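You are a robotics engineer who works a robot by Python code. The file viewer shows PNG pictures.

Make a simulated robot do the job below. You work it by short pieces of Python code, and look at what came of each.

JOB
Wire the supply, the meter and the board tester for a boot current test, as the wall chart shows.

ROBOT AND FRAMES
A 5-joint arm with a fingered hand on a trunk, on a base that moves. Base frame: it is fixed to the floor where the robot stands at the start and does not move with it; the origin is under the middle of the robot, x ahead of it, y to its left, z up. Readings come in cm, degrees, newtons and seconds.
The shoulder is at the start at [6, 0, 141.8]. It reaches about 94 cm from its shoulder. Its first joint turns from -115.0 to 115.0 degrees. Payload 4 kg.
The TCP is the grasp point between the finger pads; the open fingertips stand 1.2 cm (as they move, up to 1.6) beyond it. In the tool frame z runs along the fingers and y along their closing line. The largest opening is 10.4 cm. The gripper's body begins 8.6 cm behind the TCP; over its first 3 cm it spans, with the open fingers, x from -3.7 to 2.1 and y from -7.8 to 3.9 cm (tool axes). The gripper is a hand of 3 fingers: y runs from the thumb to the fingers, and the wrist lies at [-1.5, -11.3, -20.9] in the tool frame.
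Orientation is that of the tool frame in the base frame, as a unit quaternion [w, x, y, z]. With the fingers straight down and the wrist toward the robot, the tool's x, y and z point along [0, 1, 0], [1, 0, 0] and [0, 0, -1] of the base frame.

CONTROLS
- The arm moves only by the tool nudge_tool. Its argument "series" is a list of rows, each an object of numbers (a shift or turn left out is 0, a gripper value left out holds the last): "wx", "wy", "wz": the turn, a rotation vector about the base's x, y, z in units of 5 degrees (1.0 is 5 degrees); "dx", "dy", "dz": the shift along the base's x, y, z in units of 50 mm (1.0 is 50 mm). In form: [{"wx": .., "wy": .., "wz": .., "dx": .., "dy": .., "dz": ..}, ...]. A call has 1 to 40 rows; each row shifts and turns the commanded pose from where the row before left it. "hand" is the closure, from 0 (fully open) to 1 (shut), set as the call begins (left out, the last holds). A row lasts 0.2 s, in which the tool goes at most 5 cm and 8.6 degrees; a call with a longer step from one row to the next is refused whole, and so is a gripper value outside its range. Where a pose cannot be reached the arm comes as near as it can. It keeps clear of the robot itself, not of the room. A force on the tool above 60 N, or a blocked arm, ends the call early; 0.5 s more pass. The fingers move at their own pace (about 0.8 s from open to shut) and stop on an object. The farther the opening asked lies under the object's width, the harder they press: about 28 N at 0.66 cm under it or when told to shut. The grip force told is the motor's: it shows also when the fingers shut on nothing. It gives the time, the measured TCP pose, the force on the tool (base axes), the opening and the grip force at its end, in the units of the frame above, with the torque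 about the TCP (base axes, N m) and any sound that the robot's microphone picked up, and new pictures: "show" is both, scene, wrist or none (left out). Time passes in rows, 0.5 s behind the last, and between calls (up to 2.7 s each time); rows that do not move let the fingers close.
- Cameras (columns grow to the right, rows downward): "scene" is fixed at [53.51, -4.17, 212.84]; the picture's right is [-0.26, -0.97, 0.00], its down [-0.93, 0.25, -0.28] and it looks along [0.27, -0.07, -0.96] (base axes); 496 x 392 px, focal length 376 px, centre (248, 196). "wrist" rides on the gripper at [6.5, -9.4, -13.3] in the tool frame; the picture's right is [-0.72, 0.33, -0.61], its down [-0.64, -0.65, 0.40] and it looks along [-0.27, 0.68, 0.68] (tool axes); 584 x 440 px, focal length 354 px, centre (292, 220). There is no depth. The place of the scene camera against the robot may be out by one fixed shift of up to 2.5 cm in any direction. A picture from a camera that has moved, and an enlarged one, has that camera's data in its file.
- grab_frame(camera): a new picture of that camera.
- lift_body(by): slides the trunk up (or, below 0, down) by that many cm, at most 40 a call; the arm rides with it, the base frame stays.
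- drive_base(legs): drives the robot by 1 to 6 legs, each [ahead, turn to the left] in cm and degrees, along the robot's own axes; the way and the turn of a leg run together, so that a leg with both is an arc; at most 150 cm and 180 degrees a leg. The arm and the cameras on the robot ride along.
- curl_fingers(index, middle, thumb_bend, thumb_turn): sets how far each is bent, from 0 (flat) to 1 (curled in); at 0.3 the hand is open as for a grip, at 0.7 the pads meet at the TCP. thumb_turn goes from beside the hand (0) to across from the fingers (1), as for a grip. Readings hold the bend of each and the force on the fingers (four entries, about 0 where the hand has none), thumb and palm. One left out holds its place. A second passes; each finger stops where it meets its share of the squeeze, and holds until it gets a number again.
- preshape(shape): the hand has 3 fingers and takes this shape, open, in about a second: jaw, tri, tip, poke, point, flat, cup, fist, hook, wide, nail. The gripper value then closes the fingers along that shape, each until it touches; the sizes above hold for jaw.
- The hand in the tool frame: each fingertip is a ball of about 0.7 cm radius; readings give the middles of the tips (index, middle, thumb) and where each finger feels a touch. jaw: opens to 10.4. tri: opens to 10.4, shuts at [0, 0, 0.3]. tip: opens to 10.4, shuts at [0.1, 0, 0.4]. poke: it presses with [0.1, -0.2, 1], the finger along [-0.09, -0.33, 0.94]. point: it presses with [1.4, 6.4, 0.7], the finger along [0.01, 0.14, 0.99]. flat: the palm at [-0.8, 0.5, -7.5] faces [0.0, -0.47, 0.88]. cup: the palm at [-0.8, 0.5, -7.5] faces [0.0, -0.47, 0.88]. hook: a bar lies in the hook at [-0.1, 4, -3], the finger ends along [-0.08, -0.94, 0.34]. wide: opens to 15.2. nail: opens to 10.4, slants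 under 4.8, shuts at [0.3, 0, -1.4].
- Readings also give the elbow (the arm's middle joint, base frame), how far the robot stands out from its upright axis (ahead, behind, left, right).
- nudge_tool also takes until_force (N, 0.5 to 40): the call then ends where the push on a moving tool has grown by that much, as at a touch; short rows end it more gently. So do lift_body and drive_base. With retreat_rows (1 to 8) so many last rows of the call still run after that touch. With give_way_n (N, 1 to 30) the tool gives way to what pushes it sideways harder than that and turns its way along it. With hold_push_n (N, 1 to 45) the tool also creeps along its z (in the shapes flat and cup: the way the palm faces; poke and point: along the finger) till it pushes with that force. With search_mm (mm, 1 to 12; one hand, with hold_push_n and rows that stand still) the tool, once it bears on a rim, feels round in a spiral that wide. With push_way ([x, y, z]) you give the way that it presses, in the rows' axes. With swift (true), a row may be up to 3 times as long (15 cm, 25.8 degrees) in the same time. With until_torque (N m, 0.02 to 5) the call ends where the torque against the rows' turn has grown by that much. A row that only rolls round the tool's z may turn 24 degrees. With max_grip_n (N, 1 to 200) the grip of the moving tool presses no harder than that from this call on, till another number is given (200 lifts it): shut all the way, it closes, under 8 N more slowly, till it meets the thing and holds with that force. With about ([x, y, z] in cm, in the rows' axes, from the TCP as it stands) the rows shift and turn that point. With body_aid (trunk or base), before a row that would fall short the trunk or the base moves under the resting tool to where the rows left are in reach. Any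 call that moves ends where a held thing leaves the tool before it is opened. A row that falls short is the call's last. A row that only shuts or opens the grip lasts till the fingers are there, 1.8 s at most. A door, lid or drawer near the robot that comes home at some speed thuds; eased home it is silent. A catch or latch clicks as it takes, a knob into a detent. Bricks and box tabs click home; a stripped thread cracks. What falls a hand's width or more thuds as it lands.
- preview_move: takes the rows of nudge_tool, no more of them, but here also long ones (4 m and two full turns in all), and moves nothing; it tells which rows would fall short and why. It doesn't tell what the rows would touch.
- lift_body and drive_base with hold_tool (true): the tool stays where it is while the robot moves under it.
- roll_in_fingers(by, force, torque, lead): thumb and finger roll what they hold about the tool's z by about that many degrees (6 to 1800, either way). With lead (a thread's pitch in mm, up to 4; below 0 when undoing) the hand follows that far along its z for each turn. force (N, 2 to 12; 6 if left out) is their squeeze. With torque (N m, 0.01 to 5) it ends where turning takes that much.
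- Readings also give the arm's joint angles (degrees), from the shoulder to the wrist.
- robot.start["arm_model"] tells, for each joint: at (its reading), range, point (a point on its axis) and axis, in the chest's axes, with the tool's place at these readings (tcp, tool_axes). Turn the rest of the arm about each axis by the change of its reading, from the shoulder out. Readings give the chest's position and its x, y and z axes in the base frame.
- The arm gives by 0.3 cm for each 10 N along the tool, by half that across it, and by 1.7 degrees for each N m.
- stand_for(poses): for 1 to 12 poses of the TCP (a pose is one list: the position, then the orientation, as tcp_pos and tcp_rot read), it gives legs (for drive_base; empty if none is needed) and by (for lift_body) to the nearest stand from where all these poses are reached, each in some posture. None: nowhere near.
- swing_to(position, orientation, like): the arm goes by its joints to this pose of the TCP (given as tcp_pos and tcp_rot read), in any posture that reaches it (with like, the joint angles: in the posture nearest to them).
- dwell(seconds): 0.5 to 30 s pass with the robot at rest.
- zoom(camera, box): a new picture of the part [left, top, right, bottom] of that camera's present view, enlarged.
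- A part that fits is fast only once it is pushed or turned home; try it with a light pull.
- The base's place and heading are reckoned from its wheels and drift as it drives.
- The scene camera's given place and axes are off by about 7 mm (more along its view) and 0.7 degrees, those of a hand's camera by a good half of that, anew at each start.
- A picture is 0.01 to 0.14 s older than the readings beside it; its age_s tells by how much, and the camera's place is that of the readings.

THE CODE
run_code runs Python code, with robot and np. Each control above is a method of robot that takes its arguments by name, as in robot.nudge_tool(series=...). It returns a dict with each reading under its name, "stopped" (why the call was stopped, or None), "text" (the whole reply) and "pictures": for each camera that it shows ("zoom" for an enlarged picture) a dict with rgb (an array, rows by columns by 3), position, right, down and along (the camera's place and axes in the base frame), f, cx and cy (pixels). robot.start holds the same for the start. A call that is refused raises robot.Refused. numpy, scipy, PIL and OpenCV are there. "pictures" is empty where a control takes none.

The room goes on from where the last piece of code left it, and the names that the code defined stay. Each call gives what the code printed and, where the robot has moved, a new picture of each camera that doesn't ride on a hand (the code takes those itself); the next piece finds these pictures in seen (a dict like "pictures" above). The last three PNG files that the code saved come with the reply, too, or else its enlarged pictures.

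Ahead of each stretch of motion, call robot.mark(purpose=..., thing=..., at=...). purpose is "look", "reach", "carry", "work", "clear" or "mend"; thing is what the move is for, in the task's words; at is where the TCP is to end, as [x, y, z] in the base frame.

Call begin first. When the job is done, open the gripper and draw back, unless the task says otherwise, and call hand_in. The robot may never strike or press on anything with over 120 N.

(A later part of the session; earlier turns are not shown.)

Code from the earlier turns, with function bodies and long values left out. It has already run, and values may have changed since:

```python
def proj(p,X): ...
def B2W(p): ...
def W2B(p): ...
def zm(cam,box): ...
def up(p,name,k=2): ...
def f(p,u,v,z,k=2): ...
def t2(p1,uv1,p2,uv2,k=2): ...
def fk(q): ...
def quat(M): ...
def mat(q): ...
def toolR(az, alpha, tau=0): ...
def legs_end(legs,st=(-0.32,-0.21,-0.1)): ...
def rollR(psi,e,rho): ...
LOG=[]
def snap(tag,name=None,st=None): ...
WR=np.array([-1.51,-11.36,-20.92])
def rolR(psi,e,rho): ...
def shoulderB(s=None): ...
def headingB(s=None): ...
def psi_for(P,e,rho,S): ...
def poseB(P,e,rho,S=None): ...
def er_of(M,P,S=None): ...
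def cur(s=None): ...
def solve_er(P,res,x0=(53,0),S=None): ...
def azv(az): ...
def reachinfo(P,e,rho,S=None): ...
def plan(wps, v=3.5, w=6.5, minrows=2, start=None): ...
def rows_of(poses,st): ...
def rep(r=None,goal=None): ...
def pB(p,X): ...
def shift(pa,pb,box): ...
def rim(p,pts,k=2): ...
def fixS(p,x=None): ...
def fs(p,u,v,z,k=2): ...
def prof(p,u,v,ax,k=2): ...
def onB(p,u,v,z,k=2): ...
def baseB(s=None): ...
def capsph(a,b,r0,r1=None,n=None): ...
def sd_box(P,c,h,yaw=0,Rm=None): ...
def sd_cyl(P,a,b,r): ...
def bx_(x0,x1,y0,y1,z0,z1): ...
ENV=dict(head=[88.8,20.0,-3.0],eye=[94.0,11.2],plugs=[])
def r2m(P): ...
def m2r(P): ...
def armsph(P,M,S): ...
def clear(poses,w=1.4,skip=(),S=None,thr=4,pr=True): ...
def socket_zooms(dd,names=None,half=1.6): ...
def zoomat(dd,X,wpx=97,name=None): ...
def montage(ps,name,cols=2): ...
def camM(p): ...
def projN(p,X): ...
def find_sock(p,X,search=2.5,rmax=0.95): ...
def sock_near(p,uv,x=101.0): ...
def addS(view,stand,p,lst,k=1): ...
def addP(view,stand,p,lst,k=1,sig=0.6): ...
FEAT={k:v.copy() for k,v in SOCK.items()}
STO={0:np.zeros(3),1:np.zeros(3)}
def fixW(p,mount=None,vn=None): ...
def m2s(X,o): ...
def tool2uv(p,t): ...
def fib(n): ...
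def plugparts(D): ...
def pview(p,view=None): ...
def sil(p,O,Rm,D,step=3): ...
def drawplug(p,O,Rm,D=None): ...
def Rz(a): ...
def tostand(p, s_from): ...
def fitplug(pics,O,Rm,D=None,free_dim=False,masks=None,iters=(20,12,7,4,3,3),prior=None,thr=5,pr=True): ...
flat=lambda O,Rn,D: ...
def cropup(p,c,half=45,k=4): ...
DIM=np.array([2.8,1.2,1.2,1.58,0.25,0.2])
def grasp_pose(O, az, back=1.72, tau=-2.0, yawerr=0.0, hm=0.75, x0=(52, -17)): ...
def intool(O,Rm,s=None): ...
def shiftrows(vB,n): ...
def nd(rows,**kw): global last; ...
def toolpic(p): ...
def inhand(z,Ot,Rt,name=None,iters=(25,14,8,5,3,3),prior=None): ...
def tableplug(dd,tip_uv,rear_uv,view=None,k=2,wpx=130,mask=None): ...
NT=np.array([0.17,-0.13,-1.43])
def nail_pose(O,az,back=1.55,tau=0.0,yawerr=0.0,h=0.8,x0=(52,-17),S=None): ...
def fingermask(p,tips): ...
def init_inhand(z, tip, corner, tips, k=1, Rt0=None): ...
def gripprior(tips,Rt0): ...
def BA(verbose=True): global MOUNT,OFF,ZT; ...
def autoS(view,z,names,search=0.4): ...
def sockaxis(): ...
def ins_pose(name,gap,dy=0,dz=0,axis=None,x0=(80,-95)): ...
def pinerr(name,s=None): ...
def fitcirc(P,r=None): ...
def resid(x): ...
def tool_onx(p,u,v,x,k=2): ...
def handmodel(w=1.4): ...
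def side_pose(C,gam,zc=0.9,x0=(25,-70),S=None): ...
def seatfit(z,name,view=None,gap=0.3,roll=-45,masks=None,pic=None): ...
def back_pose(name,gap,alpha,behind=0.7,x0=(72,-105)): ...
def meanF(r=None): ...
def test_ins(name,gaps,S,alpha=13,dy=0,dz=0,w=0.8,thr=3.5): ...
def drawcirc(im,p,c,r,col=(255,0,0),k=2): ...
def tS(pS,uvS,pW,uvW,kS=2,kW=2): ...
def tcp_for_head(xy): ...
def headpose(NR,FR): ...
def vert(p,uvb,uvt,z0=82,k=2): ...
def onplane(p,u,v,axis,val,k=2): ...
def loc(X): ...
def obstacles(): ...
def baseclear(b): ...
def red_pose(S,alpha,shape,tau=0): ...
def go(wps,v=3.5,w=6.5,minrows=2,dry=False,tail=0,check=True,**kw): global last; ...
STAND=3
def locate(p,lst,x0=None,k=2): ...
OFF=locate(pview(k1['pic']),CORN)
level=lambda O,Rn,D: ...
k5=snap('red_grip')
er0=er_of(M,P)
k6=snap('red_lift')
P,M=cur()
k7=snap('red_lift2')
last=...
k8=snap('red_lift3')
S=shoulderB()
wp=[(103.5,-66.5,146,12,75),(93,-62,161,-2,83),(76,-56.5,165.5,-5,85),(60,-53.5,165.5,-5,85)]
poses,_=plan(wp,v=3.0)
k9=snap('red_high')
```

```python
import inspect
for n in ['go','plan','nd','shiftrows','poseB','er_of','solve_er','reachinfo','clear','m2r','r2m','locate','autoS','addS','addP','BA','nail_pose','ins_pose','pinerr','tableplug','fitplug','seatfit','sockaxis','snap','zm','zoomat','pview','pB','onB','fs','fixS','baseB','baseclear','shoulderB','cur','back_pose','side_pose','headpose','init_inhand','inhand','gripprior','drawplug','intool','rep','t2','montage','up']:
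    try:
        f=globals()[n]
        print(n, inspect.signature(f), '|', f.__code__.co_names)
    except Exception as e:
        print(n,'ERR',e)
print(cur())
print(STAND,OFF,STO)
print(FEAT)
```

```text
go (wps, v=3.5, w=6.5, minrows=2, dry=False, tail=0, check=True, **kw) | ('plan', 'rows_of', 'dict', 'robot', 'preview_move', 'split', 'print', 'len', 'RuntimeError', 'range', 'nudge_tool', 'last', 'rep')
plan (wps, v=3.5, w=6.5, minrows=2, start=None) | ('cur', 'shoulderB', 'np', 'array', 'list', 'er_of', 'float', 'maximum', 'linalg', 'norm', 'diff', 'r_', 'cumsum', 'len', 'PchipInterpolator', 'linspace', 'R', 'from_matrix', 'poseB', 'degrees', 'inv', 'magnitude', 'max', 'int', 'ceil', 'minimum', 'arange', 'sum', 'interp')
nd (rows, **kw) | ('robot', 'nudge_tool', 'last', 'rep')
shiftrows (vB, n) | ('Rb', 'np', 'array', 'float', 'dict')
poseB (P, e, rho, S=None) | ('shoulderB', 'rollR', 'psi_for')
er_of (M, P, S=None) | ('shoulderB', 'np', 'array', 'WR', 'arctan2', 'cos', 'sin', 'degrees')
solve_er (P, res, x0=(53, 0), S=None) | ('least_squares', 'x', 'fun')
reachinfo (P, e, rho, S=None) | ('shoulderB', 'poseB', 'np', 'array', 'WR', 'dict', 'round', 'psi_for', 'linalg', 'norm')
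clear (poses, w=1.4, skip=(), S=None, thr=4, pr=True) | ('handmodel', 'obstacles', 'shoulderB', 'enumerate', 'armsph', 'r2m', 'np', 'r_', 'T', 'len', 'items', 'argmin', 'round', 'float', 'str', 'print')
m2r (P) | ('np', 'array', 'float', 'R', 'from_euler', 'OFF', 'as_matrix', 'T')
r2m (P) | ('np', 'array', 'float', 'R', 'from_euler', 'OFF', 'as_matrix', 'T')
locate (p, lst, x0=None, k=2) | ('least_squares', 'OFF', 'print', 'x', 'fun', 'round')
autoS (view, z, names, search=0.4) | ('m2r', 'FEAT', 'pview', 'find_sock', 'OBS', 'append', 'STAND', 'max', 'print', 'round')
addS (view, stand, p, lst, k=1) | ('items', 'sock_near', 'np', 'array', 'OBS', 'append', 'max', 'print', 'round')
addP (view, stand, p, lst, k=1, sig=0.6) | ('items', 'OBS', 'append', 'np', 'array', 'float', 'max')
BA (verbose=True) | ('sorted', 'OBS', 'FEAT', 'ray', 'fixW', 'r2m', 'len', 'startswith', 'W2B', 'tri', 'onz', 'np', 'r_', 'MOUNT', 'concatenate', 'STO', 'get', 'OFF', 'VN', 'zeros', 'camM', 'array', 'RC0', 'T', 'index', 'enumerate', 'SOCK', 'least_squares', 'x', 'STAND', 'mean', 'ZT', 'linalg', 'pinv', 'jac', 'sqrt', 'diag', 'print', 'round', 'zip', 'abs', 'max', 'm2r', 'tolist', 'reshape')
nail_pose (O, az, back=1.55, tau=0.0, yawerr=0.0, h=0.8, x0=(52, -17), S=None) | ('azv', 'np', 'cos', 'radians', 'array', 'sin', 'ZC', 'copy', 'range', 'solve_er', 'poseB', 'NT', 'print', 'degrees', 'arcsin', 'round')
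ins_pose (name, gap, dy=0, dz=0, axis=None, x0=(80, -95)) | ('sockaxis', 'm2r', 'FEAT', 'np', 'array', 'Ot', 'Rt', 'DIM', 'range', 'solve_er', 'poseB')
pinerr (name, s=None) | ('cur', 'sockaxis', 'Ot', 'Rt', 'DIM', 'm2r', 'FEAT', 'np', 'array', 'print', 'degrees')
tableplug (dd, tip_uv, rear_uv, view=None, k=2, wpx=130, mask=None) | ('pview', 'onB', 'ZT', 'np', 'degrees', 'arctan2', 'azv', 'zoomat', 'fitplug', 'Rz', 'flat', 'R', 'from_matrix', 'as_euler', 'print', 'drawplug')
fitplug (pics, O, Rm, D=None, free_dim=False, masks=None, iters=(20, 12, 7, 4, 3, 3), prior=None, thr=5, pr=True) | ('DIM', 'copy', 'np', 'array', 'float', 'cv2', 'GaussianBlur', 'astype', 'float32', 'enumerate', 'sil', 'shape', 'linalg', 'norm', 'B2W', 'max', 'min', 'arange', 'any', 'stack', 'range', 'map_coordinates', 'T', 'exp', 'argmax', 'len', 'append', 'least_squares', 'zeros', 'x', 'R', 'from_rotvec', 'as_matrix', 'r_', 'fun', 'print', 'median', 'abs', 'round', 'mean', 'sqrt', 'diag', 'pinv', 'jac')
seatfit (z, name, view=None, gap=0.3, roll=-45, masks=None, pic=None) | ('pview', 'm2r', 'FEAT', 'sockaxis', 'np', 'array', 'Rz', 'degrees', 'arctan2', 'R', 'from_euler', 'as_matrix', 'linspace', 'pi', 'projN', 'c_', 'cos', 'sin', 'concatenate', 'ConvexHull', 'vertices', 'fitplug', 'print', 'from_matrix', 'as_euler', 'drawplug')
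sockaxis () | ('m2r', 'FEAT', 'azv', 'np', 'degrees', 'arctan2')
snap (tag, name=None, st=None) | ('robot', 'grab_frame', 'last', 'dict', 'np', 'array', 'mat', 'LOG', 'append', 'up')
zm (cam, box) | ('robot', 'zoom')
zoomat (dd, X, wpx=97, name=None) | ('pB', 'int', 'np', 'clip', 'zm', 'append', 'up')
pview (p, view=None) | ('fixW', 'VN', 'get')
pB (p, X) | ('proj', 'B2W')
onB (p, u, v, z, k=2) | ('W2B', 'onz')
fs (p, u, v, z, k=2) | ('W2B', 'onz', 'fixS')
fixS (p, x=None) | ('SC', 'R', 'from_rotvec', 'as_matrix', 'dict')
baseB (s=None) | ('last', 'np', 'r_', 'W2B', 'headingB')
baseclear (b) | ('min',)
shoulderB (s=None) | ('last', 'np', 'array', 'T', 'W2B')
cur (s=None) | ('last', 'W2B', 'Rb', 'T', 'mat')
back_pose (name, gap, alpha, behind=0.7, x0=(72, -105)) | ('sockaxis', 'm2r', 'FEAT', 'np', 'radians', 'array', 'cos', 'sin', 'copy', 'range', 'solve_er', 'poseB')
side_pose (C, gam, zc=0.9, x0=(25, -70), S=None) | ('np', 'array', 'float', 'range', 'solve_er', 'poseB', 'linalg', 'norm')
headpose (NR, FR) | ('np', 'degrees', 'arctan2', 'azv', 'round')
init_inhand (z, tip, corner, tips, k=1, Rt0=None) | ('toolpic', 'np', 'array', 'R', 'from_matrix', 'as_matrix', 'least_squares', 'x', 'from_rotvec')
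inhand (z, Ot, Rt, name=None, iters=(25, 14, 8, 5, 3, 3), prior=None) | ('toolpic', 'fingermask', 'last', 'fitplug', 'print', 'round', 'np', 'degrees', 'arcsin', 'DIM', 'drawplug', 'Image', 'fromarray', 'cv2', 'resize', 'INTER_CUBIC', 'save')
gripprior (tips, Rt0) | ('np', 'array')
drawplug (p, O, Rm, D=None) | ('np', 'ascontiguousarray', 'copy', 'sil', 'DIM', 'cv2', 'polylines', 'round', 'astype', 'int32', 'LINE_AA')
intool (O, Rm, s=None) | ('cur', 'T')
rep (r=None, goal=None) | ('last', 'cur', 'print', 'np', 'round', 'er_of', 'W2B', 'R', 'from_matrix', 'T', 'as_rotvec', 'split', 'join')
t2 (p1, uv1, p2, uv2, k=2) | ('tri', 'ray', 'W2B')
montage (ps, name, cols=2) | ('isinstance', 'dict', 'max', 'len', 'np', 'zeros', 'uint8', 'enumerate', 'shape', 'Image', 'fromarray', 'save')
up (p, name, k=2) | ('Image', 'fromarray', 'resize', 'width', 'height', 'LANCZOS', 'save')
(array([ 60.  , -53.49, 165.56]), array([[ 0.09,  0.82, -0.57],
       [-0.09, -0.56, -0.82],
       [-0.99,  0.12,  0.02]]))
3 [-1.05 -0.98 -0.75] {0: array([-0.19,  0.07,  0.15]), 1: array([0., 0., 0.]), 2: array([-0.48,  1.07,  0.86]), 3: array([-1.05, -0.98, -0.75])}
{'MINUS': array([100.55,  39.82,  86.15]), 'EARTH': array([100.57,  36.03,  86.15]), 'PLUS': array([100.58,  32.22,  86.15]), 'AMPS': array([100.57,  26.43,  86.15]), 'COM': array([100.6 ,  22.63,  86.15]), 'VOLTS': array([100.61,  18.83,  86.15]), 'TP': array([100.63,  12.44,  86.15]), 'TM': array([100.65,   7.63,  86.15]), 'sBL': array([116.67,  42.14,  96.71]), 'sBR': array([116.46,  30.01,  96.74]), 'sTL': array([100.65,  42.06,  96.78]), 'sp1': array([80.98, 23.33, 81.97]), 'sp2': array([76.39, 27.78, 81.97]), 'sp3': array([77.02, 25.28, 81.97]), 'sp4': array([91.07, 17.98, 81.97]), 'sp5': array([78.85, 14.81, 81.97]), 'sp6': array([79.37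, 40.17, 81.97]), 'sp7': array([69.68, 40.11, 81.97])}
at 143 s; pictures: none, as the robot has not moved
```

```python
s=robot.grab_frame(camera='scene'); w=robot.grab_frame(camera='wrist')
ps=s['pictures']['scene']; pw=w['pictures']['wrist']
up(ps,'s.png',2); up(pw,'w.png',2)
print(last['text'])
print(baseB(), shoulderB(), headingB() if 'headingB' in globals() else None)
print(ENV)
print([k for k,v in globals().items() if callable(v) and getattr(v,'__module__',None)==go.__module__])
```

```text
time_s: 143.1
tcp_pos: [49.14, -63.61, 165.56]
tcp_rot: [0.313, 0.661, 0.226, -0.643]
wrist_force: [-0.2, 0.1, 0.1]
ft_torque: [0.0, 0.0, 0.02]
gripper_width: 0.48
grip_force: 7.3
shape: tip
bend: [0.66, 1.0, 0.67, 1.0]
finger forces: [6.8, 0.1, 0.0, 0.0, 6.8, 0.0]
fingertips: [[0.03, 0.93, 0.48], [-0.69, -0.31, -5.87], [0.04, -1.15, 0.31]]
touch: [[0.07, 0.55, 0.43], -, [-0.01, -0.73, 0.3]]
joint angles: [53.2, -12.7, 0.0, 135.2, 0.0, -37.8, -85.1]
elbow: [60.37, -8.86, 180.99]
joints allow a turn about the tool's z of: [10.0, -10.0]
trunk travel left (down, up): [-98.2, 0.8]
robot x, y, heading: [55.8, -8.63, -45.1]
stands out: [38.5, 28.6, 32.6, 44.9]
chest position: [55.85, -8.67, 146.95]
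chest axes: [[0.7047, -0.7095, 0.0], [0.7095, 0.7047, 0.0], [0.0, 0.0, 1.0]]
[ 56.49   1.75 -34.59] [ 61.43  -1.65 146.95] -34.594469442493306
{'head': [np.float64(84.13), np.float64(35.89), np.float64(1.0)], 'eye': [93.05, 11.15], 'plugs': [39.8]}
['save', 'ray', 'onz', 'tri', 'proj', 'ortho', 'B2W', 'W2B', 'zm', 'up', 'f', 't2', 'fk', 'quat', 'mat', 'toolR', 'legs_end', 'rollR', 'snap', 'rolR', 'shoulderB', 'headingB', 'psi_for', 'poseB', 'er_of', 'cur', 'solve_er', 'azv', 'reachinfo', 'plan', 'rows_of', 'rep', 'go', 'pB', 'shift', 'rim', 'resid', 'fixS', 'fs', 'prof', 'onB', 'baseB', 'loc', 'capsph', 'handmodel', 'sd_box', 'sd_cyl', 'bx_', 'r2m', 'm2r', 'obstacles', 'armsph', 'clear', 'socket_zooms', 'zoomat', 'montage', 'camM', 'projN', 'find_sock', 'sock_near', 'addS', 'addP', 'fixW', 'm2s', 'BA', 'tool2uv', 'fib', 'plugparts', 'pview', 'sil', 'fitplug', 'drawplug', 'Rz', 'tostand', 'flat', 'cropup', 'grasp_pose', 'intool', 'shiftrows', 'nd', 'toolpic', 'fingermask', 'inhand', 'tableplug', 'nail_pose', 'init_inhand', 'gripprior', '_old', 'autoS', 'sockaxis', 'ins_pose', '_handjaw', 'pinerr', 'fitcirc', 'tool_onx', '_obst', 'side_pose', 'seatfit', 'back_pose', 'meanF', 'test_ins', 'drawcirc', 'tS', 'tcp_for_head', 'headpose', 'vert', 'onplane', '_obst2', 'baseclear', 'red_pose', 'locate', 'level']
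at 146 s; pictures: s.png, w.png
```

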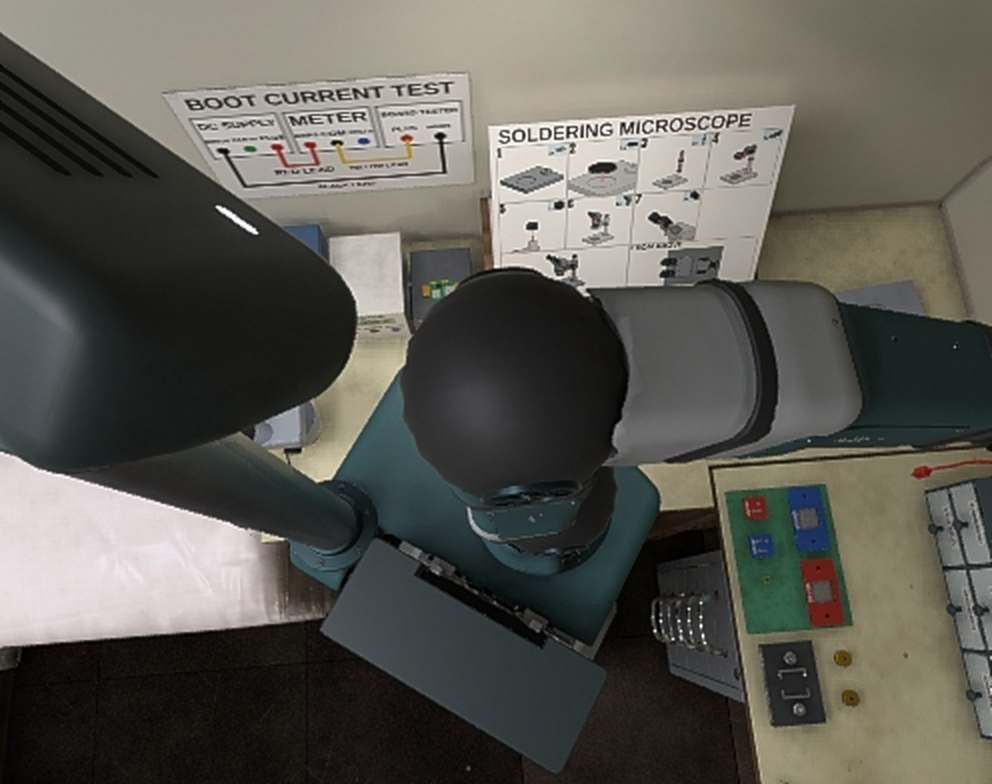

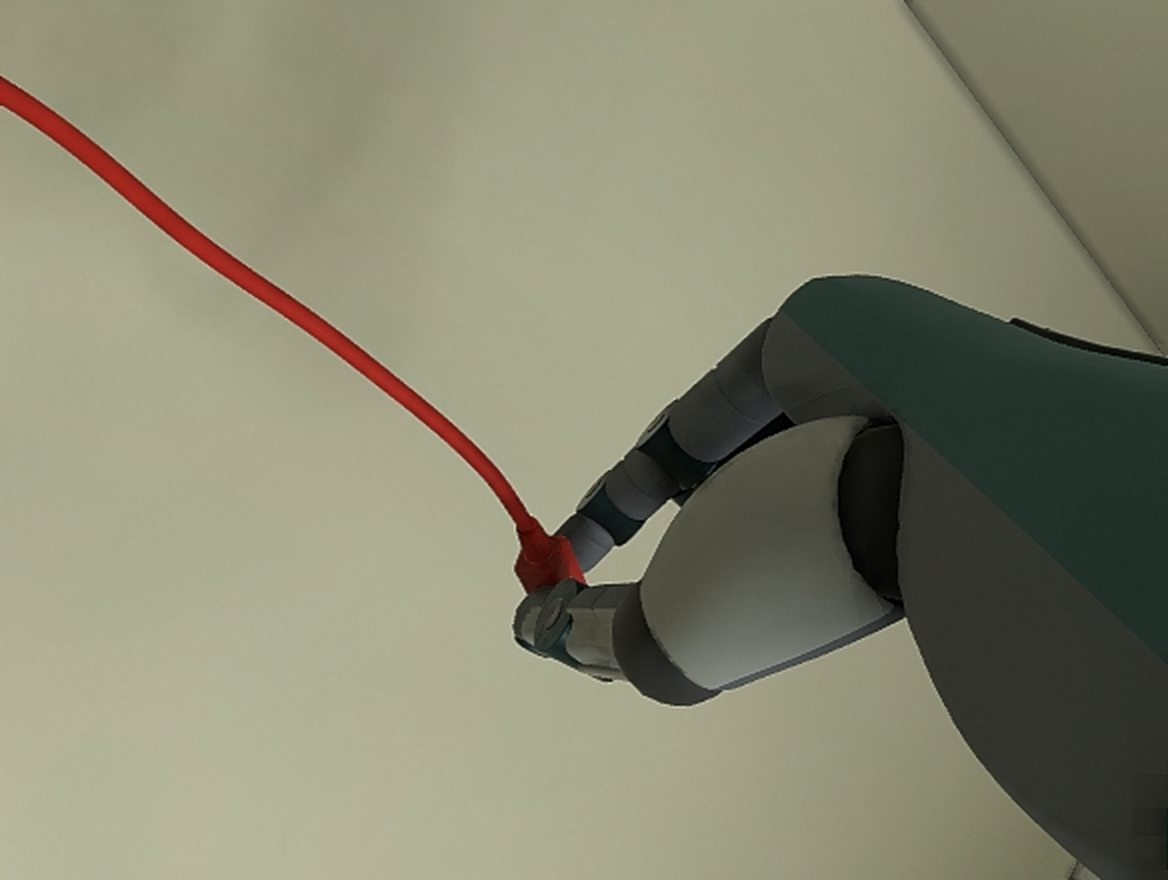

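```python
import dis
def simlegs(b,legs,n=10):
    x,y,h=b; out=[]
    for d,t in legs:
        for i in range(n):
            hm=np.radians(h+t/n/2); x+=d/n*np.cos(hm); y+=d/n*np.sin(hm); h+=t/n; out.append((x,y,h))
    return np.array(out)
b0=(57.7,2.1,-33.9)
P,M=cur(); bb=baseB(); rel=Rz(-bb[2])@(P-np.r_[bb[:2],0])
for legs in ([[0,34],[-22,20]],[[0,44],[-22,0]]):
    o=simlegs(b0,legs)
    for q in o[1::2]:
        print(np.round(q,1), baseclear(q), np.round(Rz(q[2])@rel+np.r_[q[:2],0],1))
    print()
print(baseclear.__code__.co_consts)
print(obstacles().keys())
print(WR, DIM, NT)
print(rollR(0,0,0), rollR(0,53,0), rollR(0,90,0))
```

```text
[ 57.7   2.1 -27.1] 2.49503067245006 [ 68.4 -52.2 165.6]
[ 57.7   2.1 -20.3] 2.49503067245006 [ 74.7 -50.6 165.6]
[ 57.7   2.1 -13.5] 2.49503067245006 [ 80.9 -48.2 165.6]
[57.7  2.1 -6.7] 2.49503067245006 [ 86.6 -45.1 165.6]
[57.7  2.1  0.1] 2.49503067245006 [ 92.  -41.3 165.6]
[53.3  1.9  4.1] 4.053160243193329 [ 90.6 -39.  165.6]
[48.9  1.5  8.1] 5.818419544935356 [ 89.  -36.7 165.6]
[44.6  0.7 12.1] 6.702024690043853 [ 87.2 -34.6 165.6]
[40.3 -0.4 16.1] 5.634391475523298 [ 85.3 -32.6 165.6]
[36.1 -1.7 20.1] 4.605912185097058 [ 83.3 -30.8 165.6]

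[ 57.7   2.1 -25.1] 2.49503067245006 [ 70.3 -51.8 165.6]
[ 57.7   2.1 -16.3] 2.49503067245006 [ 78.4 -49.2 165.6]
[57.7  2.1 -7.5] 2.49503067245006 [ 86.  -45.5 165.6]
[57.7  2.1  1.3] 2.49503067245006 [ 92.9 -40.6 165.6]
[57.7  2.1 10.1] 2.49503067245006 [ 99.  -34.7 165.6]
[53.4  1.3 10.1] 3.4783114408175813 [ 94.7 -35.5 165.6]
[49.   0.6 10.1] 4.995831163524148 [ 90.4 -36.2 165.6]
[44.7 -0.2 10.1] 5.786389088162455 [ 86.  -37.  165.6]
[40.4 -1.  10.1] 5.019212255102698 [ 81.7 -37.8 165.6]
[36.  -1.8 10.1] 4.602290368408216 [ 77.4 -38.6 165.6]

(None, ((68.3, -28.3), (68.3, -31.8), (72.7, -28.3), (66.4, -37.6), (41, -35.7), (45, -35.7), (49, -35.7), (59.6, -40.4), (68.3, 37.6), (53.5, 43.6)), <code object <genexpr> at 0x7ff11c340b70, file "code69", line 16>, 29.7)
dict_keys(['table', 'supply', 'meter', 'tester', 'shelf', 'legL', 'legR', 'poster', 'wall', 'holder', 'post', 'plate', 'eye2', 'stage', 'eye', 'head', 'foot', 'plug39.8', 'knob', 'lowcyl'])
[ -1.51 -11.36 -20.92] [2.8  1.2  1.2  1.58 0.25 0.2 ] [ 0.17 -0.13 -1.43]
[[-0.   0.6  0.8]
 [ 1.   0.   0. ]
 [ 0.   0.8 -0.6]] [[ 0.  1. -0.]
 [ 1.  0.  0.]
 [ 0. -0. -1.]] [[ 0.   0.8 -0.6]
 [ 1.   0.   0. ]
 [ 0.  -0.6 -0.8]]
at 146 s; pictures: none, as the robot has not moved
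```

```python
robot.mark(purpose='carry',thing='red lead',at=list(B2W(np.array([82.2,-31.8,165.6]))))
last=robot.drive_base(legs=[[0,34],[-22,20]]); rep()
print(last['stopped']); print(baseB(), shoulderB(), last['gripper_width'], last['grip_force'])
STAND=4; STO[4]=OFF.copy()
w=robot.grab_frame(camera='wrist'); up(w['pictures']['wrist'],'w.png',1)
s=robot.grab_frame(camera='scene'); up(s['pictures']['scene'],'s.png',2)
```

```text
t 149.7 stop None P [ 82.14 -30.65 165.57] er [-5.4 85.1] F [-0.49  0.42  0.2 ] T [0.   0.   0.02] w 0.49 g 7.1 q [53.2, -12.7, 0.0, 135.0, 0.0, -37.7, -85.1] Sz 146.86
    finger forces: [6.9, 0.0, 0.0, 0.0, 7.1, 0.1] | touch: [[0.08, 0.55, 0.32], -, [0.15, -0.67, 0.27]]
None
[34.53 -2.25 20.99] [ 40.13  -0.1  146.86] 0.49 7.1
at 150 s; pictures: scene, w.png, s.png
```

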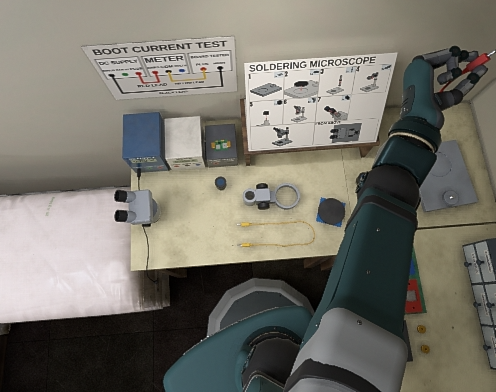

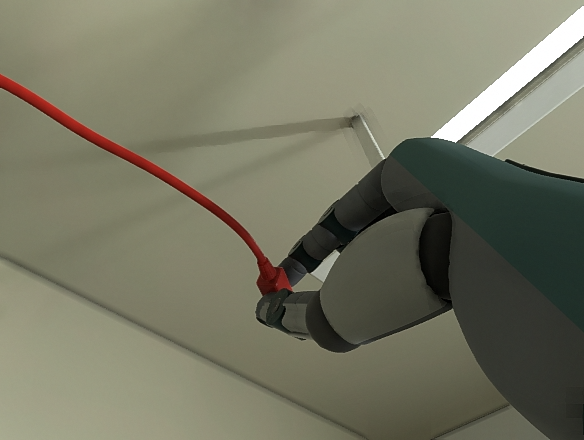

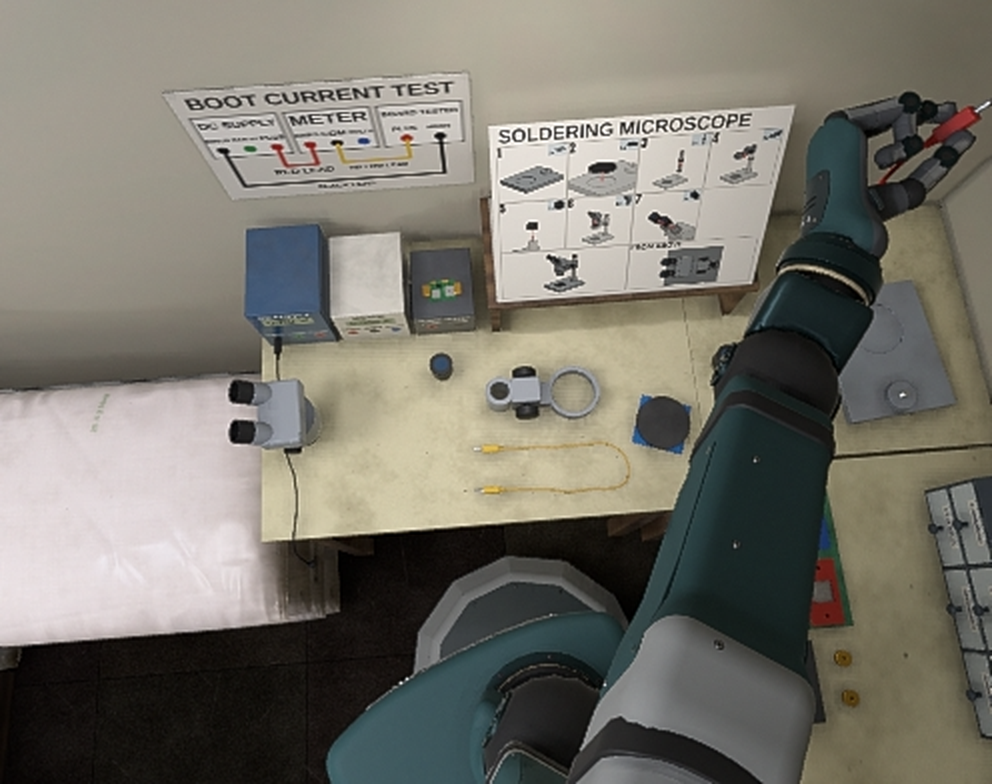

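```python
z1=zm('scene',[105,155,205,255]); z2=zm('scene',[115,235,195,315]); z3=zm('scene',[400,30,496,126])
for i,z in enumerate((z1,z2,z3)): up(z,f'z{i}.png',2 if z['rgb'].shape[0]<500 else 1)
print(z1['rgb'].shape)
print(len(LOG), [ (l['tag'] if isinstance(l,dict) and 'tag' in l else type(l)) for l in LOG[-5:]], LOG[-1].keys())
```

```text
(392, 496, 3)
41 ['red_grip', 'red_lift', 'red_lift2', 'red_lift3', 'red_high'] dict_keys(['tag', 'pic', 'pos', 'rot', 'base', 'zooms', 'zp'])
at 153 s; pictures: z0.png, z1.png, z2.png
```

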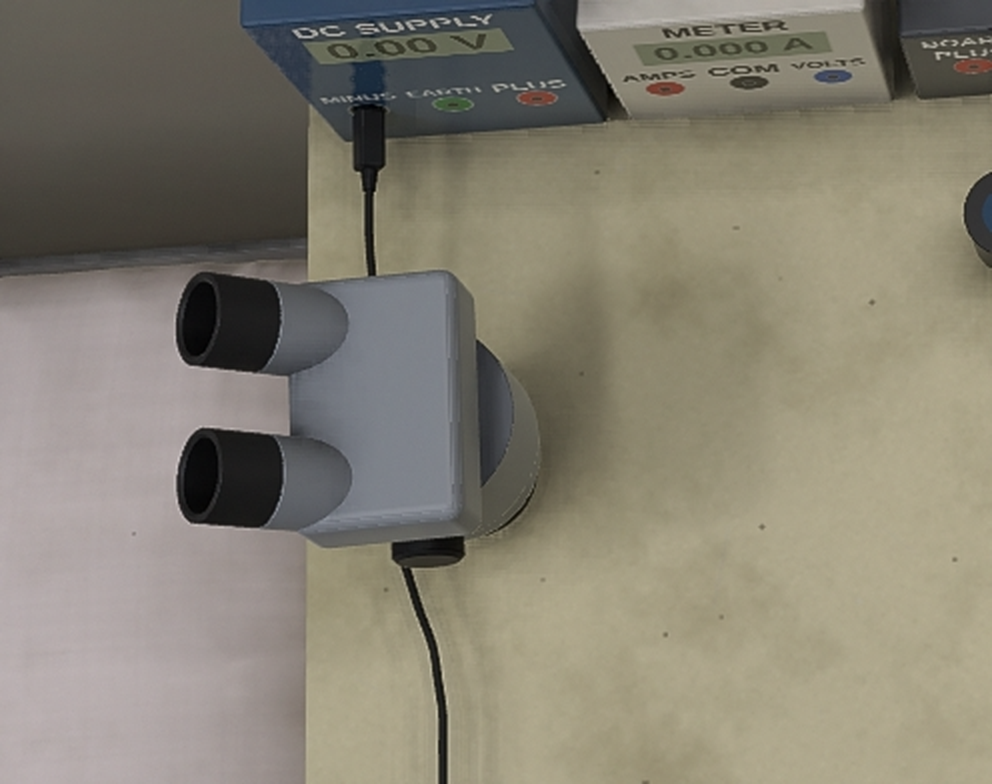

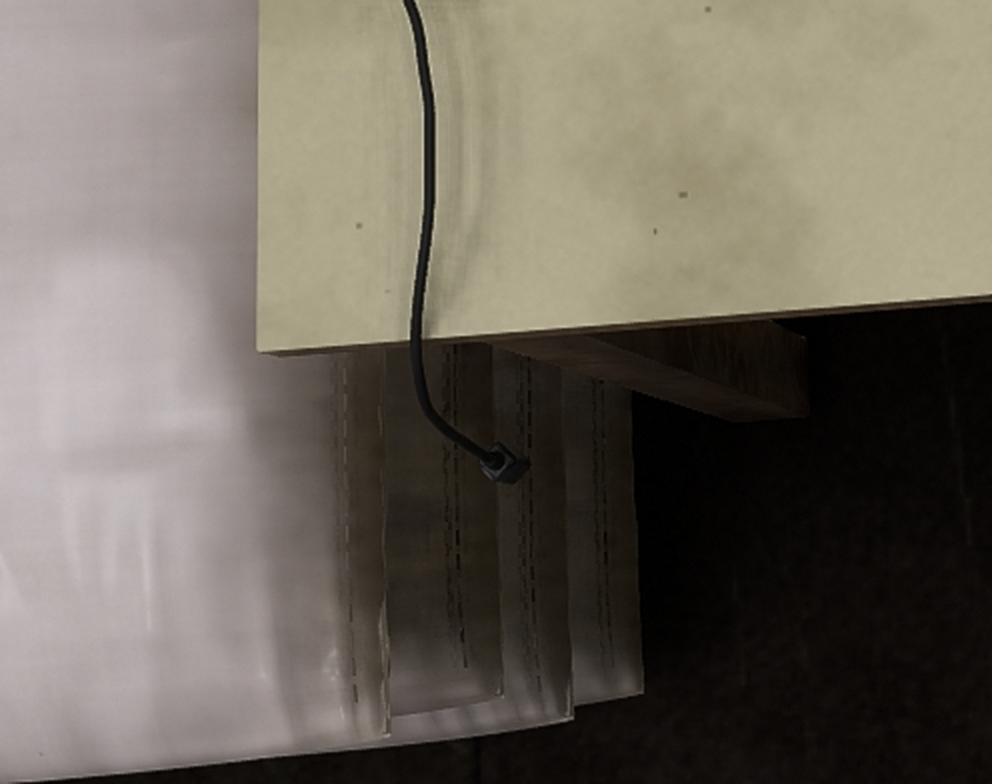

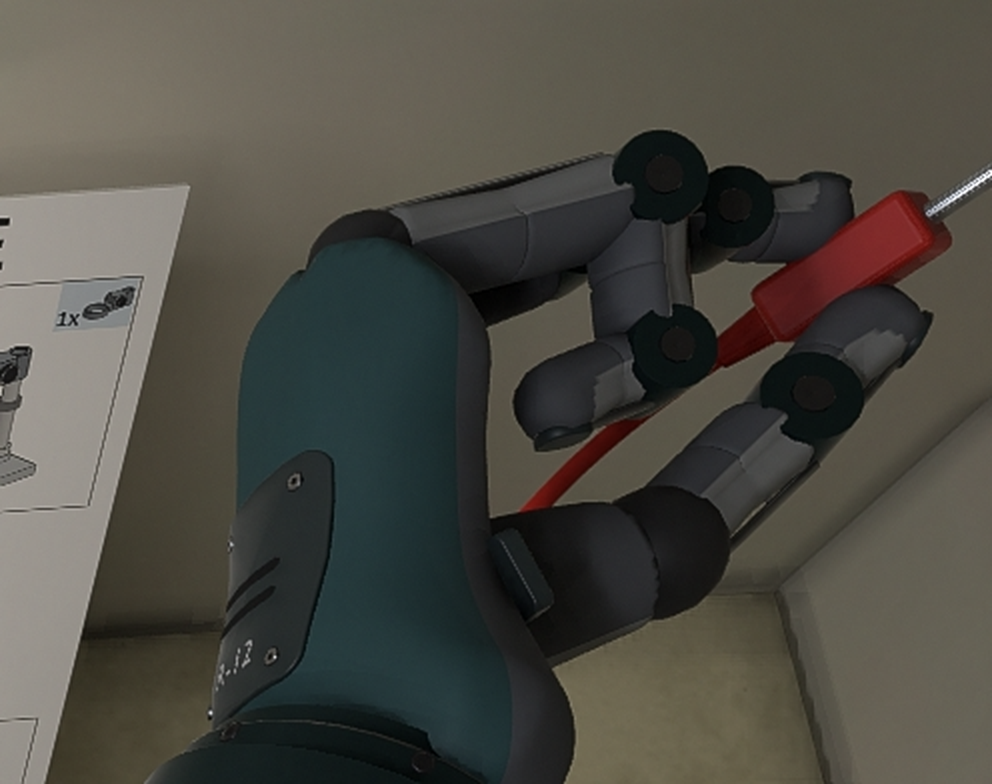

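```python
pin=np.array([-0.72,0,0.69]); pin/=np.linalg.norm(pin)
def pose_for_pin(P,d,x0):
    e,r=solve_er(P,lambda M: M@pin-d,x0=x0)[:2]
    return e,r
print(solve_er(np.array([90,20,90.]),lambda M: M@pin-np.array([1,0,0]),x0=(40,40)))
for name in ('PLUS','AMPS'):
    for gap in (4,0.3):
        P=m2r(FEAT[name])-np.array([1.6+gap,0,0])
        out=solve_er(P,lambda M: M@pin-np.array([1,0,0]),x0=(40,40))
        e,r=out[0],out[1]
        M=poseB(P,e,r)
        print(name,gap,np.round([e,r],1),np.round(M[:,1],2),reachinfo(P,e,r))
        try: clear([(P,M)],w=1.2)
        except Exception as ex: print(ex)
print(plan([(80,10,140,0,85)])[:2] if True else 0)
```

```text
(array([52.19, 88.67]), array([-0., -0.,  0.]))
Traceback (most recent call last):
  File "code88", line 11, in <module>
    M=poseB(P,e,r)
  File "code14", line 16, in poseB
    return rollR(psi_for(P,e,rho,S),e,rho)
                 ~~~~~~~^^^^^^^^^^^
  File "code14", line 11, in psi_for
    dl=(rollR(0,e,rho)@WR)[1]
        ~~~~~^^^^^^^^^
  File "code10", line 10, in rollR
    a=np.cos(e)*r-np.sin(e)*u;n=np.sin(e)*r+np.cos(e)*u;n=np.cos(rho)*n+np.sin(rho)*l
      ~~~~~~~~~^~
ValueError: operands could not be broadcast together with shapes (2,) (3,)
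at 153 s; pictures: none, as the robot has not moved
```

```python
for name in ('PLUS','AMPS'):
    for gap in (4,0.3):
        P=m2r(FEAT[name])-np.array([1.6+gap,0,0])
        (e,r),_=solve_er(P,lambda M: M@pin-np.array([1,0,0]),x0=(40,40))
        M=poseB(P,e,r)
        print(name,gap,np.round([e,r],1),np.round(M[:,1],2),np.round(M[:,2],2),reachinfo(P,e,r))
        try: clear([(P,M)],w=1.2,S=np.array([40.1,-0.1,126]))
        except Exception as ex: print(ex)
pl=plan([(80,10,140,0,85)])
print(type(pl),len(pl),type(pl[0]),pl[0])
```

```text
PLUS 4 [48.8 79.2] [-0.    0.94 -0.35] [ 0.69 -0.26 -0.68] {'psi': np.float64(33.0), 'wrist': array([ 80.7,  26.2, 105.3]), 'dist': np.float64(63.8), 'cam': array([80.2, 24.1, 94.3])}
clear {'table': (2.5, 'index', 0), 'head': (-2.4, 'body', 0), 'foot': (3.3, 'index', 0), 'knob': (-2.4, 'body', 0), 'lowcyl': (0.5, 'index', 0)} n 1
PLUS 0.3 [49.7 81.5] [-0.    0.92 -0.38] [ 0.69 -0.28 -0.67] {'psi': np.float64(31.3), 'wrist': array([ 84.4,  26.8, 105.4]), 'dist': np.float64(66.3), 'cam': array([83.9, 24.4, 94.5])}
clear {'table': (2.5, 'index', 0), 'supply': (0.8, 'thumb', 0), 'meter': (1.7, 'thumb', 0), 'head': (-1.1, 'wrist', 0), 'plug39.8': (2.4, 'index', 0), 'knob': (0.2, 'body', 0), 'lowcyl': (3.3, 'body', 0)} n 1
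AMPS 4 [51.  85.1] [ 0.    0.91 -0.42] [ 0.69 -0.31 -0.65] {'psi': np.float64(28.5), 'wrist': array([ 80.6,  21.9, 105.6]), 'dist': np.float64(61.9), 'cam': array([80.1, 19. , 94.8])}
clear {'table': (2.4, 'index', 0), 'head': (-0.4, 'body', 0), 'knob': (1.6, 'body', 0), 'lowcyl': (2.2, 'body', 0)} n 1
AMPS 0.3 [51.7 87. ] [ 0.    0.89 -0.45] [ 0.69 -0.32 -0.65] {'psi': np.float64(26.9), 'wrist': array([ 84.3,  22.4, 105.7]), 'dist': np.float64(64.4), 'cam': array([83.8, 19.2, 94.9])}
clear {'table': (2.4, 'index', 0), 'supply': (2.1, 'index', 0), 'meter': (0.9, 'thumb', 0), 'head': (1.3, 'body', 0), 'knob': (2.1, 'body', 0)} n 1
<class 'tuple'> 2 <class 'list'> [(array([ 82.09, -29.69, 164.96]), array([[ 0.12,  0.92,  0.37],
       [ 0.03,  0.37, -0.93],
       [-0.99,  0.12,  0.02]])), (array([ 81.99, -27.75, 163.74]), array([[ 0.12,  0.91,  0.4 ],
       [ 0.03,  0.4 , -0.92],
       [-0.99,  0.12,  0.02]])), (array([ 81.83, -24.85, 161.92]), array([[ 0.11,  0.89,  0.45],
       [ 0.04,  0.44, -0.9 ],
       [-0.99,  0.12,  0.01]])), (array([ 81.68, -21.94, 160.09]), array([[ 0.1 ,  0.86,  0.49],
       [ 0.05,  0.49, -0.87],
       [-0.99,  0.11,  0.01]])), (array([ 81.53, -19.04, 158.26]), array([[ 0.09,  0.84,  0.54],
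       [ 0.06,  0.54, -0.84],
       [-0.99,  0.11,  0.  ]])), (array([ 81.38, -16.13, 156.44]), array([[ 0.08,  0.8 ,  0.59],
       [ 0.06,  0.59, -0.81],
       [-0.99,  0.11, -0.  ]])), (array([ 81.22, -13.23, 154.61]), array([[ 0.07,  0.76,  0.64],
       [ 0.07,  0.64, -0.77],
       [-0.99,  0.1 , -0.01]])), (array([ 81.07, -10.33, 152.78]), array([[ 0.06,  0.72,  0.69],
       [ 0.08,  0.69, -0.72],
       [-1.  ,  0.1 , -0.01]])), (array([ 80.92,  -7.42, 150.96]), array([[ 0.05,  0.67,  0.74],
       [ 0.08,  0.73, -0.67],
       [-1.  ,  0.09, -0.02]])), (array([ 80.76,  -4.52, 149.13]), array([[ 0.04,  0.62,  0.78],
       [ 0.09,  0.78, -0.62],
       [-1.  ,  0.09, -0.03]])), (array([ 80.61,  -1.62, 147.31]), array([[ 0.02,  0.56,  0.83],
       [ 0.09,  0.82, -0.56],
       [-1.  ,  0.09, -0.03]])), (array([ 80.46,   1.29, 145.48]), array([[ 0.01,  0.5 ,  0.86],
       [ 0.09,  0.86, -0.5 ],
       [-1.  ,  0.08, -0.04]])), (array([ 80.31,   4.19, 143.65]), array([[-0.  ,  0.44,  0.9 ],
       [ 0.09,  0.89, -0.44],
       [-1.  ,  0.08, -0.04]])), (array([ 80.15,   7.1 , 141.83]), array([[-0.02,  0.38,  0.93],
       [ 0.09,  0.92, -0.37],
       [-1.  ,  0.07, -0.05]])), (array([ 80.05,   9.03, 140.61]), array([[-0.02,  0.33,  0.94],
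       [ 0.08,  0.94, -0.33],
       [-1.  ,  0.07, -0.05]])), (array([ 80.,  10., 140.]), array([[-0.03,  0.31,  0.95],
       [ 0.08,  0.95, -0.31],
       [-1.  ,  0.07, -0.05]]))]
at 153 s; pictures: none, as the robot has not moved
```

```python
print([(j['range']) for j in robot.start['arm_model']['joints']] if 'joints' in robot.start['arm_model'] else robot.start['arm_model'])
S4=np.array([40.1,-0.1,126.])
for G in ((73,24,84),(72,28,84)):
  G=np.array(G,float)
  for e in (60,70,80,90,100,110):
    for r in (130,145,160,175):
        M=poseB(G,e,r,S4); d=M@pin; ri=reachinfo(G,e,r,S4)
        print(G,e,r,'pin az %.0f el %.0f'%(np.degrees(np.arctan2(d[1],d[0])),np.degrees(np.arcsin(d[2]))),'y el %.0f'%np.degrees(np.arcsin(M[2,1])),ri['psi'],ri['dist'],ri['cam'])
```

```text
{'at': [-2.0, 96.53, 0.0, 133.39, 0.0, -115.17, 2.95], 'range': [[-112.0, 112.0], [-18.0, 155.0], [0.0, 0.0], [2.0, 147.0], [0.0, 0.0], [-115.0, 115.0], [-172.0, 172.0]], 'point': [[6.0, -0.01, -9.99], [6.0, -0.01, 0.01], [16.11, 0.34, -1.15], [39.27, 1.15, -7.57], [32.99, 0.93, -17.73], [14.55, 0.29, -33.26], [20.91, 0.51, -36.19]], 'axis': [[0.0, 0.0001, -1.0], [-0.0348, 0.9994, 0.0001], [0.0, 0.0, 0.0], [-0.0348, 0.9994, 0.0001], [0.0, 0.0, 0.0], [-0.0348, 0.9994, 0.0001], [0.9076, 0.0317, -0.4187]], 'slides': [False, False, False, False, False, False, False], 'tcp': [34.42, 2.67, -46.24], 'tool_axes': [[-0.0133, 0.9988, 0.0468], [0.8814, -0.0105, 0.4723], [0.4722, 0.0475, -0.8802]]}
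[73. 24. 84.] 60 130 pin az 50 el -4 y el -51 41.4 35.6 [66.  12.7 95.4]
[73. 24. 84.] 60 145 pin az 62 el -6 y el -58 40.8 35.3 [67.4 12.5 96. ]
[73. 24. 84.] 60 160 pin az 73 el -9 y el -64 39.9 35.1 [68.8 12.7 96.8]
[73. 24. 84.] 60 175 pin az 83 el -14 y el -67 38.8 34.9 [70.  13.3 97.6]
[73. 24. 84.] 70 130 pin az 50 el -14 y el -48 41.4 37.5 [67.6 14.2 97.5]
[73. 24. 84.] 70 145 pin az 62 el -15 y el -52 40.8 37.0 [69.1 14.  97.9]
[73. 24. 84.] 70 160 pin az 74 el -18 y el -55 39.9 36.5 [70.6 14.3 98.4]
[73. 24. 84.] 70 175 pin az 86 el -21 y el -57 38.8 36.2 [71.9 14.9 98.9]
[73. 24. 84.] 80 130 pin az 50 el -24 y el -43 41.4 40.2 [69.5 15.8 99.1]
[73. 24. 84.] 80 145 pin az 64 el -24 y el -45 40.8 39.5 [71.1 15.7 99.3]
[73. 24. 84.] 80 160 pin az 76 el -26 y el -46 39.9 39.0 [72.6 15.9 99.6]
[73. 24. 84.] 80 175 pin az 89 el -27 y el -47 38.8 38.6 [74.  16.6 99.8]
[73. 24. 84.] 90 130 pin az 51 el -34 y el -37 41.4 43.6 [ 71.5  17.6 100.3]
[73. 24. 84.] 90 145 pin az 66 el -34 y el -37 40.8 42.8 [ 73.2  17.5 100.3]
[73. 24. 84.] 90 160 pin az 80 el -34 y el -37 39.9 42.2 [ 74.7  17.7 100.3]
[73. 24. 84.] 90 175 pin az 94 el -34 y el -37 38.8 41.7 [ 76.2  18.3 100.3]
[73. 24. 84.] 100 130 pin az 53 el -43 y el -30 41.4 47.4 [ 73.7  19.6 101. ]
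[73. 24. 84.] 100 145 pin az 69 el -42 y el -29 40.8 46.6 [ 75.3  19.4 100.7]
[73. 24. 84.] 100 160 pin az 85 el -41 y el -28 39.9 45.9 [ 76.9  19.6 100.5]
[73. 24. 84.] 100 175 pin az 100 el -39 y el -27 38.8 45.3 [ 78.4  20.1 100.2]
[73. 24. 84.] 110 130 pin az 55 el -53 y el -23 41.4 51.5 [ 76.   21.5 101.1]
[73. 24. 84.] 110 145 pin az 75 el -51 y el -20 40.8 50.6 [ 77.6  21.3 100.7]
[73. 24. 84.] 110 160 pin az 92 el -48 y el -18 39.9 49.9 [ 79.1  21.4 100.2]
[73. 24. 84.] 110 175 pin az 108 el -43 y el -17 38.8 49.3 [80.6 21.8 99.7]
[72. 28. 84.] 60 130 pin az 55 el -4 y el -51 46.3 37.0 [66.  16.2 95.4]
[72. 28. 84.] 60 145 pin az 67 el -6 y el -58 45.8 36.7 [67.4 16.1 96. ]
[72. 28. 84.] 60 160 pin az 78 el -9 y el -64 44.9 36.4 [68.8 16.4 96.8]
[72. 28. 84.] 60 175 pin az 89 el -14 y el -67 43.8 36.3 [69.9 17.1 97.6]
[72. 28. 84.] 70 130 pin az 55 el -14 y el -48 46.3 38.9 [67.5 17.8 97.5]
[72. 28. 84.] 70 145 pin az 67 el -15 y el -52 45.8 38.4 [69.  17.7 97.9]
[72. 28. 84.] 70 160 pin az 79 el -18 y el -55 44.9 38.0 [70.5 18.1 98.4]
[72. 28. 84.] 70 175 pin az 91 el -21 y el -57 43.8 37.7 [71.7 18.8 98.9]
[72. 28. 84.] 80 130 pin az 55 el -24 y el -43 46.3 41.8 [69.2 19.6 99.1]
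[72. 28. 84.] 80 145 pin az 69 el -24 y el -45 45.8 41.1 [70.8 19.5 99.3]
[72. 28. 84.] 80 160 pin az 81 el -26 y el -46 44.9 40.5 [72.3 19.9 99.6]
[72. 28. 84.] 80 175 pin az 94 el -27 y el -47 43.8 40.1 [73.7 20.7 99.8]
[72. 28. 84.] 90 130 pin az 56 el -34 y el -37 46.3 45.2 [ 71.1  21.5 100.3]
[72. 28. 84.] 90 145 pin az 71 el -34 y el -37 45.8 44.4 [ 72.7  21.5 100.3]
[72. 28. 84.] 90 160 pin az 85 el -34 y el -37 44.9 43.7 [ 74.3  21.9 100.3]
[72. 28. 84.] 90 175 pin az 99 el -34 y el -37 43.8 43.2 [ 75.7  22.6 100.3]
[72. 28. 84.] 100 130 pin az 58 el -43 y el -30 46.3 49.0 [ 73.1  23.6 101. ]
[72. 28. 84.] 100 145 pin az 74 el -42 y el -29 45.8 48.2 [ 74.7  23.6 100.7]
[72. 28. 84.] 100 160 pin az 90 el -41 y el -28 44.9 47.5 [ 76.3  23.9 100.5]
[72. 28. 84.] 100 175 pin az 105 el -39 y el -27 43.8 46.9 [ 77.7  24.6 100.2]
[72. 28. 84.] 110 130 pin az 60 el -53 y el -23 46.3 53.1 [ 75.2  25.8 101.1]
[72. 28. 84.] 110 145 pin az 80 el -51 y el -20 45.8 52.2 [ 76.8  25.7 100.7]
[72. 28. 84.] 110 160 pin az 97 el -48 y el -18 44.9 51.5 [ 78.3  25.9 100.2]
[72. 28. 84.] 110 175 pin az 113 el -43 y el -17 43.8 50.9 [79.8 26.5 99.7]
at 153 s; pictures: none, as the robot has not moved
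```

```python
wp=[(85,-12,165,25,80),(88,6,162,58,55),(89,19,159,75,20)]
try:
    go(wp,v=3.0,w=6,dry=True)
except Exception as ex: print(ex)
for p in wp:
    M=poseB(np.array(p[:3],float),p[3],p[4]); d=M@pin
    print(p,reachinfo(np.array(p[:3],float),p[3],p[4]),'pin az %.0f el %.0f'%(np.degrees(np.arctan2(d[1],d[0])),np.degrees(np.arcsin(d[2]))), 'cam look',np.round(M@np.array([-0.27,0.68,0.68]),2))
```

```text
20 would fall short: row 3, 4, 5, 6, 7, 8, 9, 10, 11, 12, 13, 14, 15, 16, 17, 18, 19, 20 (row 3: joint 2 at its end (1 is at the shoulder); short by 1.7 cm and 3.0 degrees; another posture of the arm reaches the last pose; with body_aid the robot looks for a place from which the rows are in reach)
(85, -12, 165, 25, 80) {'psi': np.float64(-10.9), 'wrist': array([ 65.5,  -5. , 176.9]), 'dist': np.float64(39.6), 'cam': array([ 68.2,  -7.1, 166.2])} pin az -46 el 20 cam look [ 0.98 -0.1  -0.14]
(88, 6, 162, 58, 55) {'psi': np.float64(9.7), 'wrist': array([ 78.1,   6.4, 183.7]), 'dist': np.float64(53.3), 'cam': array([ 74.6,   7.9, 173.1])} pin az -42 el -16 cam look [ 0.75  0.08 -0.65]
(89, 19, 159, 75, 20) {'psi': np.float64(21.1), 'wrist': array([ 86.8,  17.9, 182.7]), 'dist': np.float64(61.6), 'cam': array([ 81.2,  22.7, 174.3])} pin az -69 el -35 cam look [ 0.5  -0.03 -0.86]
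at 154 s; pictures: scene
```

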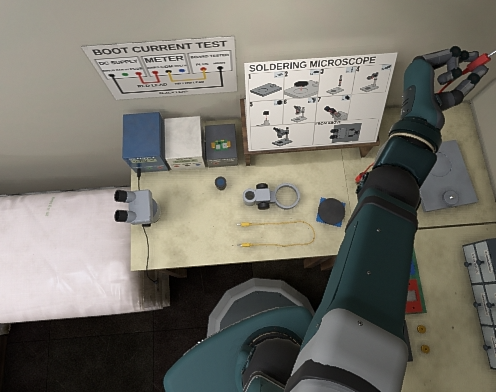

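```python
wp=[(89,-13,160,10,80),(91,4,157,42,58),(89,19,156,75,20)]
go(wp,v=3.0,w=6,dry=True)
pl=plan(wp,v=3.0,w=6)[0]
print([tuple(np.round(p[0],0)) for p in pl][::2])
```

```text
23 every row is in reach
[(np.float64(83.0), np.float64(-30.0), np.float64(165.0)), (np.float64(85.0), np.float64(-26.0), np.float64(164.0)), (np.float64(87.0), np.float64(-21.0), np.float64(162.0)), (np.float64(89.0), np.float64(-15.0), np.float64(161.0)), (np.float64(90.0), np.float64(-10.0), np.float64(159.0)), (np.float64(90.0), np.float64(-4.0), np.float64(158.0)), (np.float64(91.0), np.float64(0.0), np.float64(157.0)), (np.float64(91.0), np.float64(5.0), np.float64(157.0)), (np.float64(91.0), np.float64(10.0), np.float64(157.0)), (np.float64(90.0), np.float64(14.0), np.float64(156.0)), (np.float64(90.0), np.float64(17.0), np.float64(156.0)), (np.float64(89.0), np.float64(19.0), np.float64(156.0))]
at 154 s; pictures: scene
```

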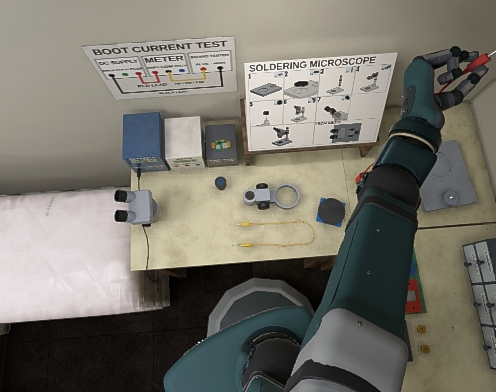

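```python
robot.mark(purpose='carry',thing='red lead',at=list(B2W(np.array([89,19,156.]))))
go(wp,v=3.0,w=6,tail=2)
dd=snap('red_over','w.png')
```

```text
t 159.5 stop None P [ 89.08  19.13 156.02] er [74.8 19.9] F [-0.71 -0.03 -0.4 ] T [-0.06 -0.    0.01] w 0.71 g 6.8 q [-0.3, 18.6, 0.0, 74.6, 0.0, 71.6, -19.9] Sz 147.08
   err [0.08 0.13 0.02] [ 0.08 -0.22  0.09]
    mean force: [-0.5, 0.1, -0.13] | finger forces: [6.6, 0.1, 0.1, 0.0, 6.5, 0.1] | touch: [[0.19, 0.59, 0.38], -, [0.12, -0.61, 0.27]] | joints allow a turn about the tool's z of: [0.0, 0.0]
at 160 s; pictures: scene, w.png
```

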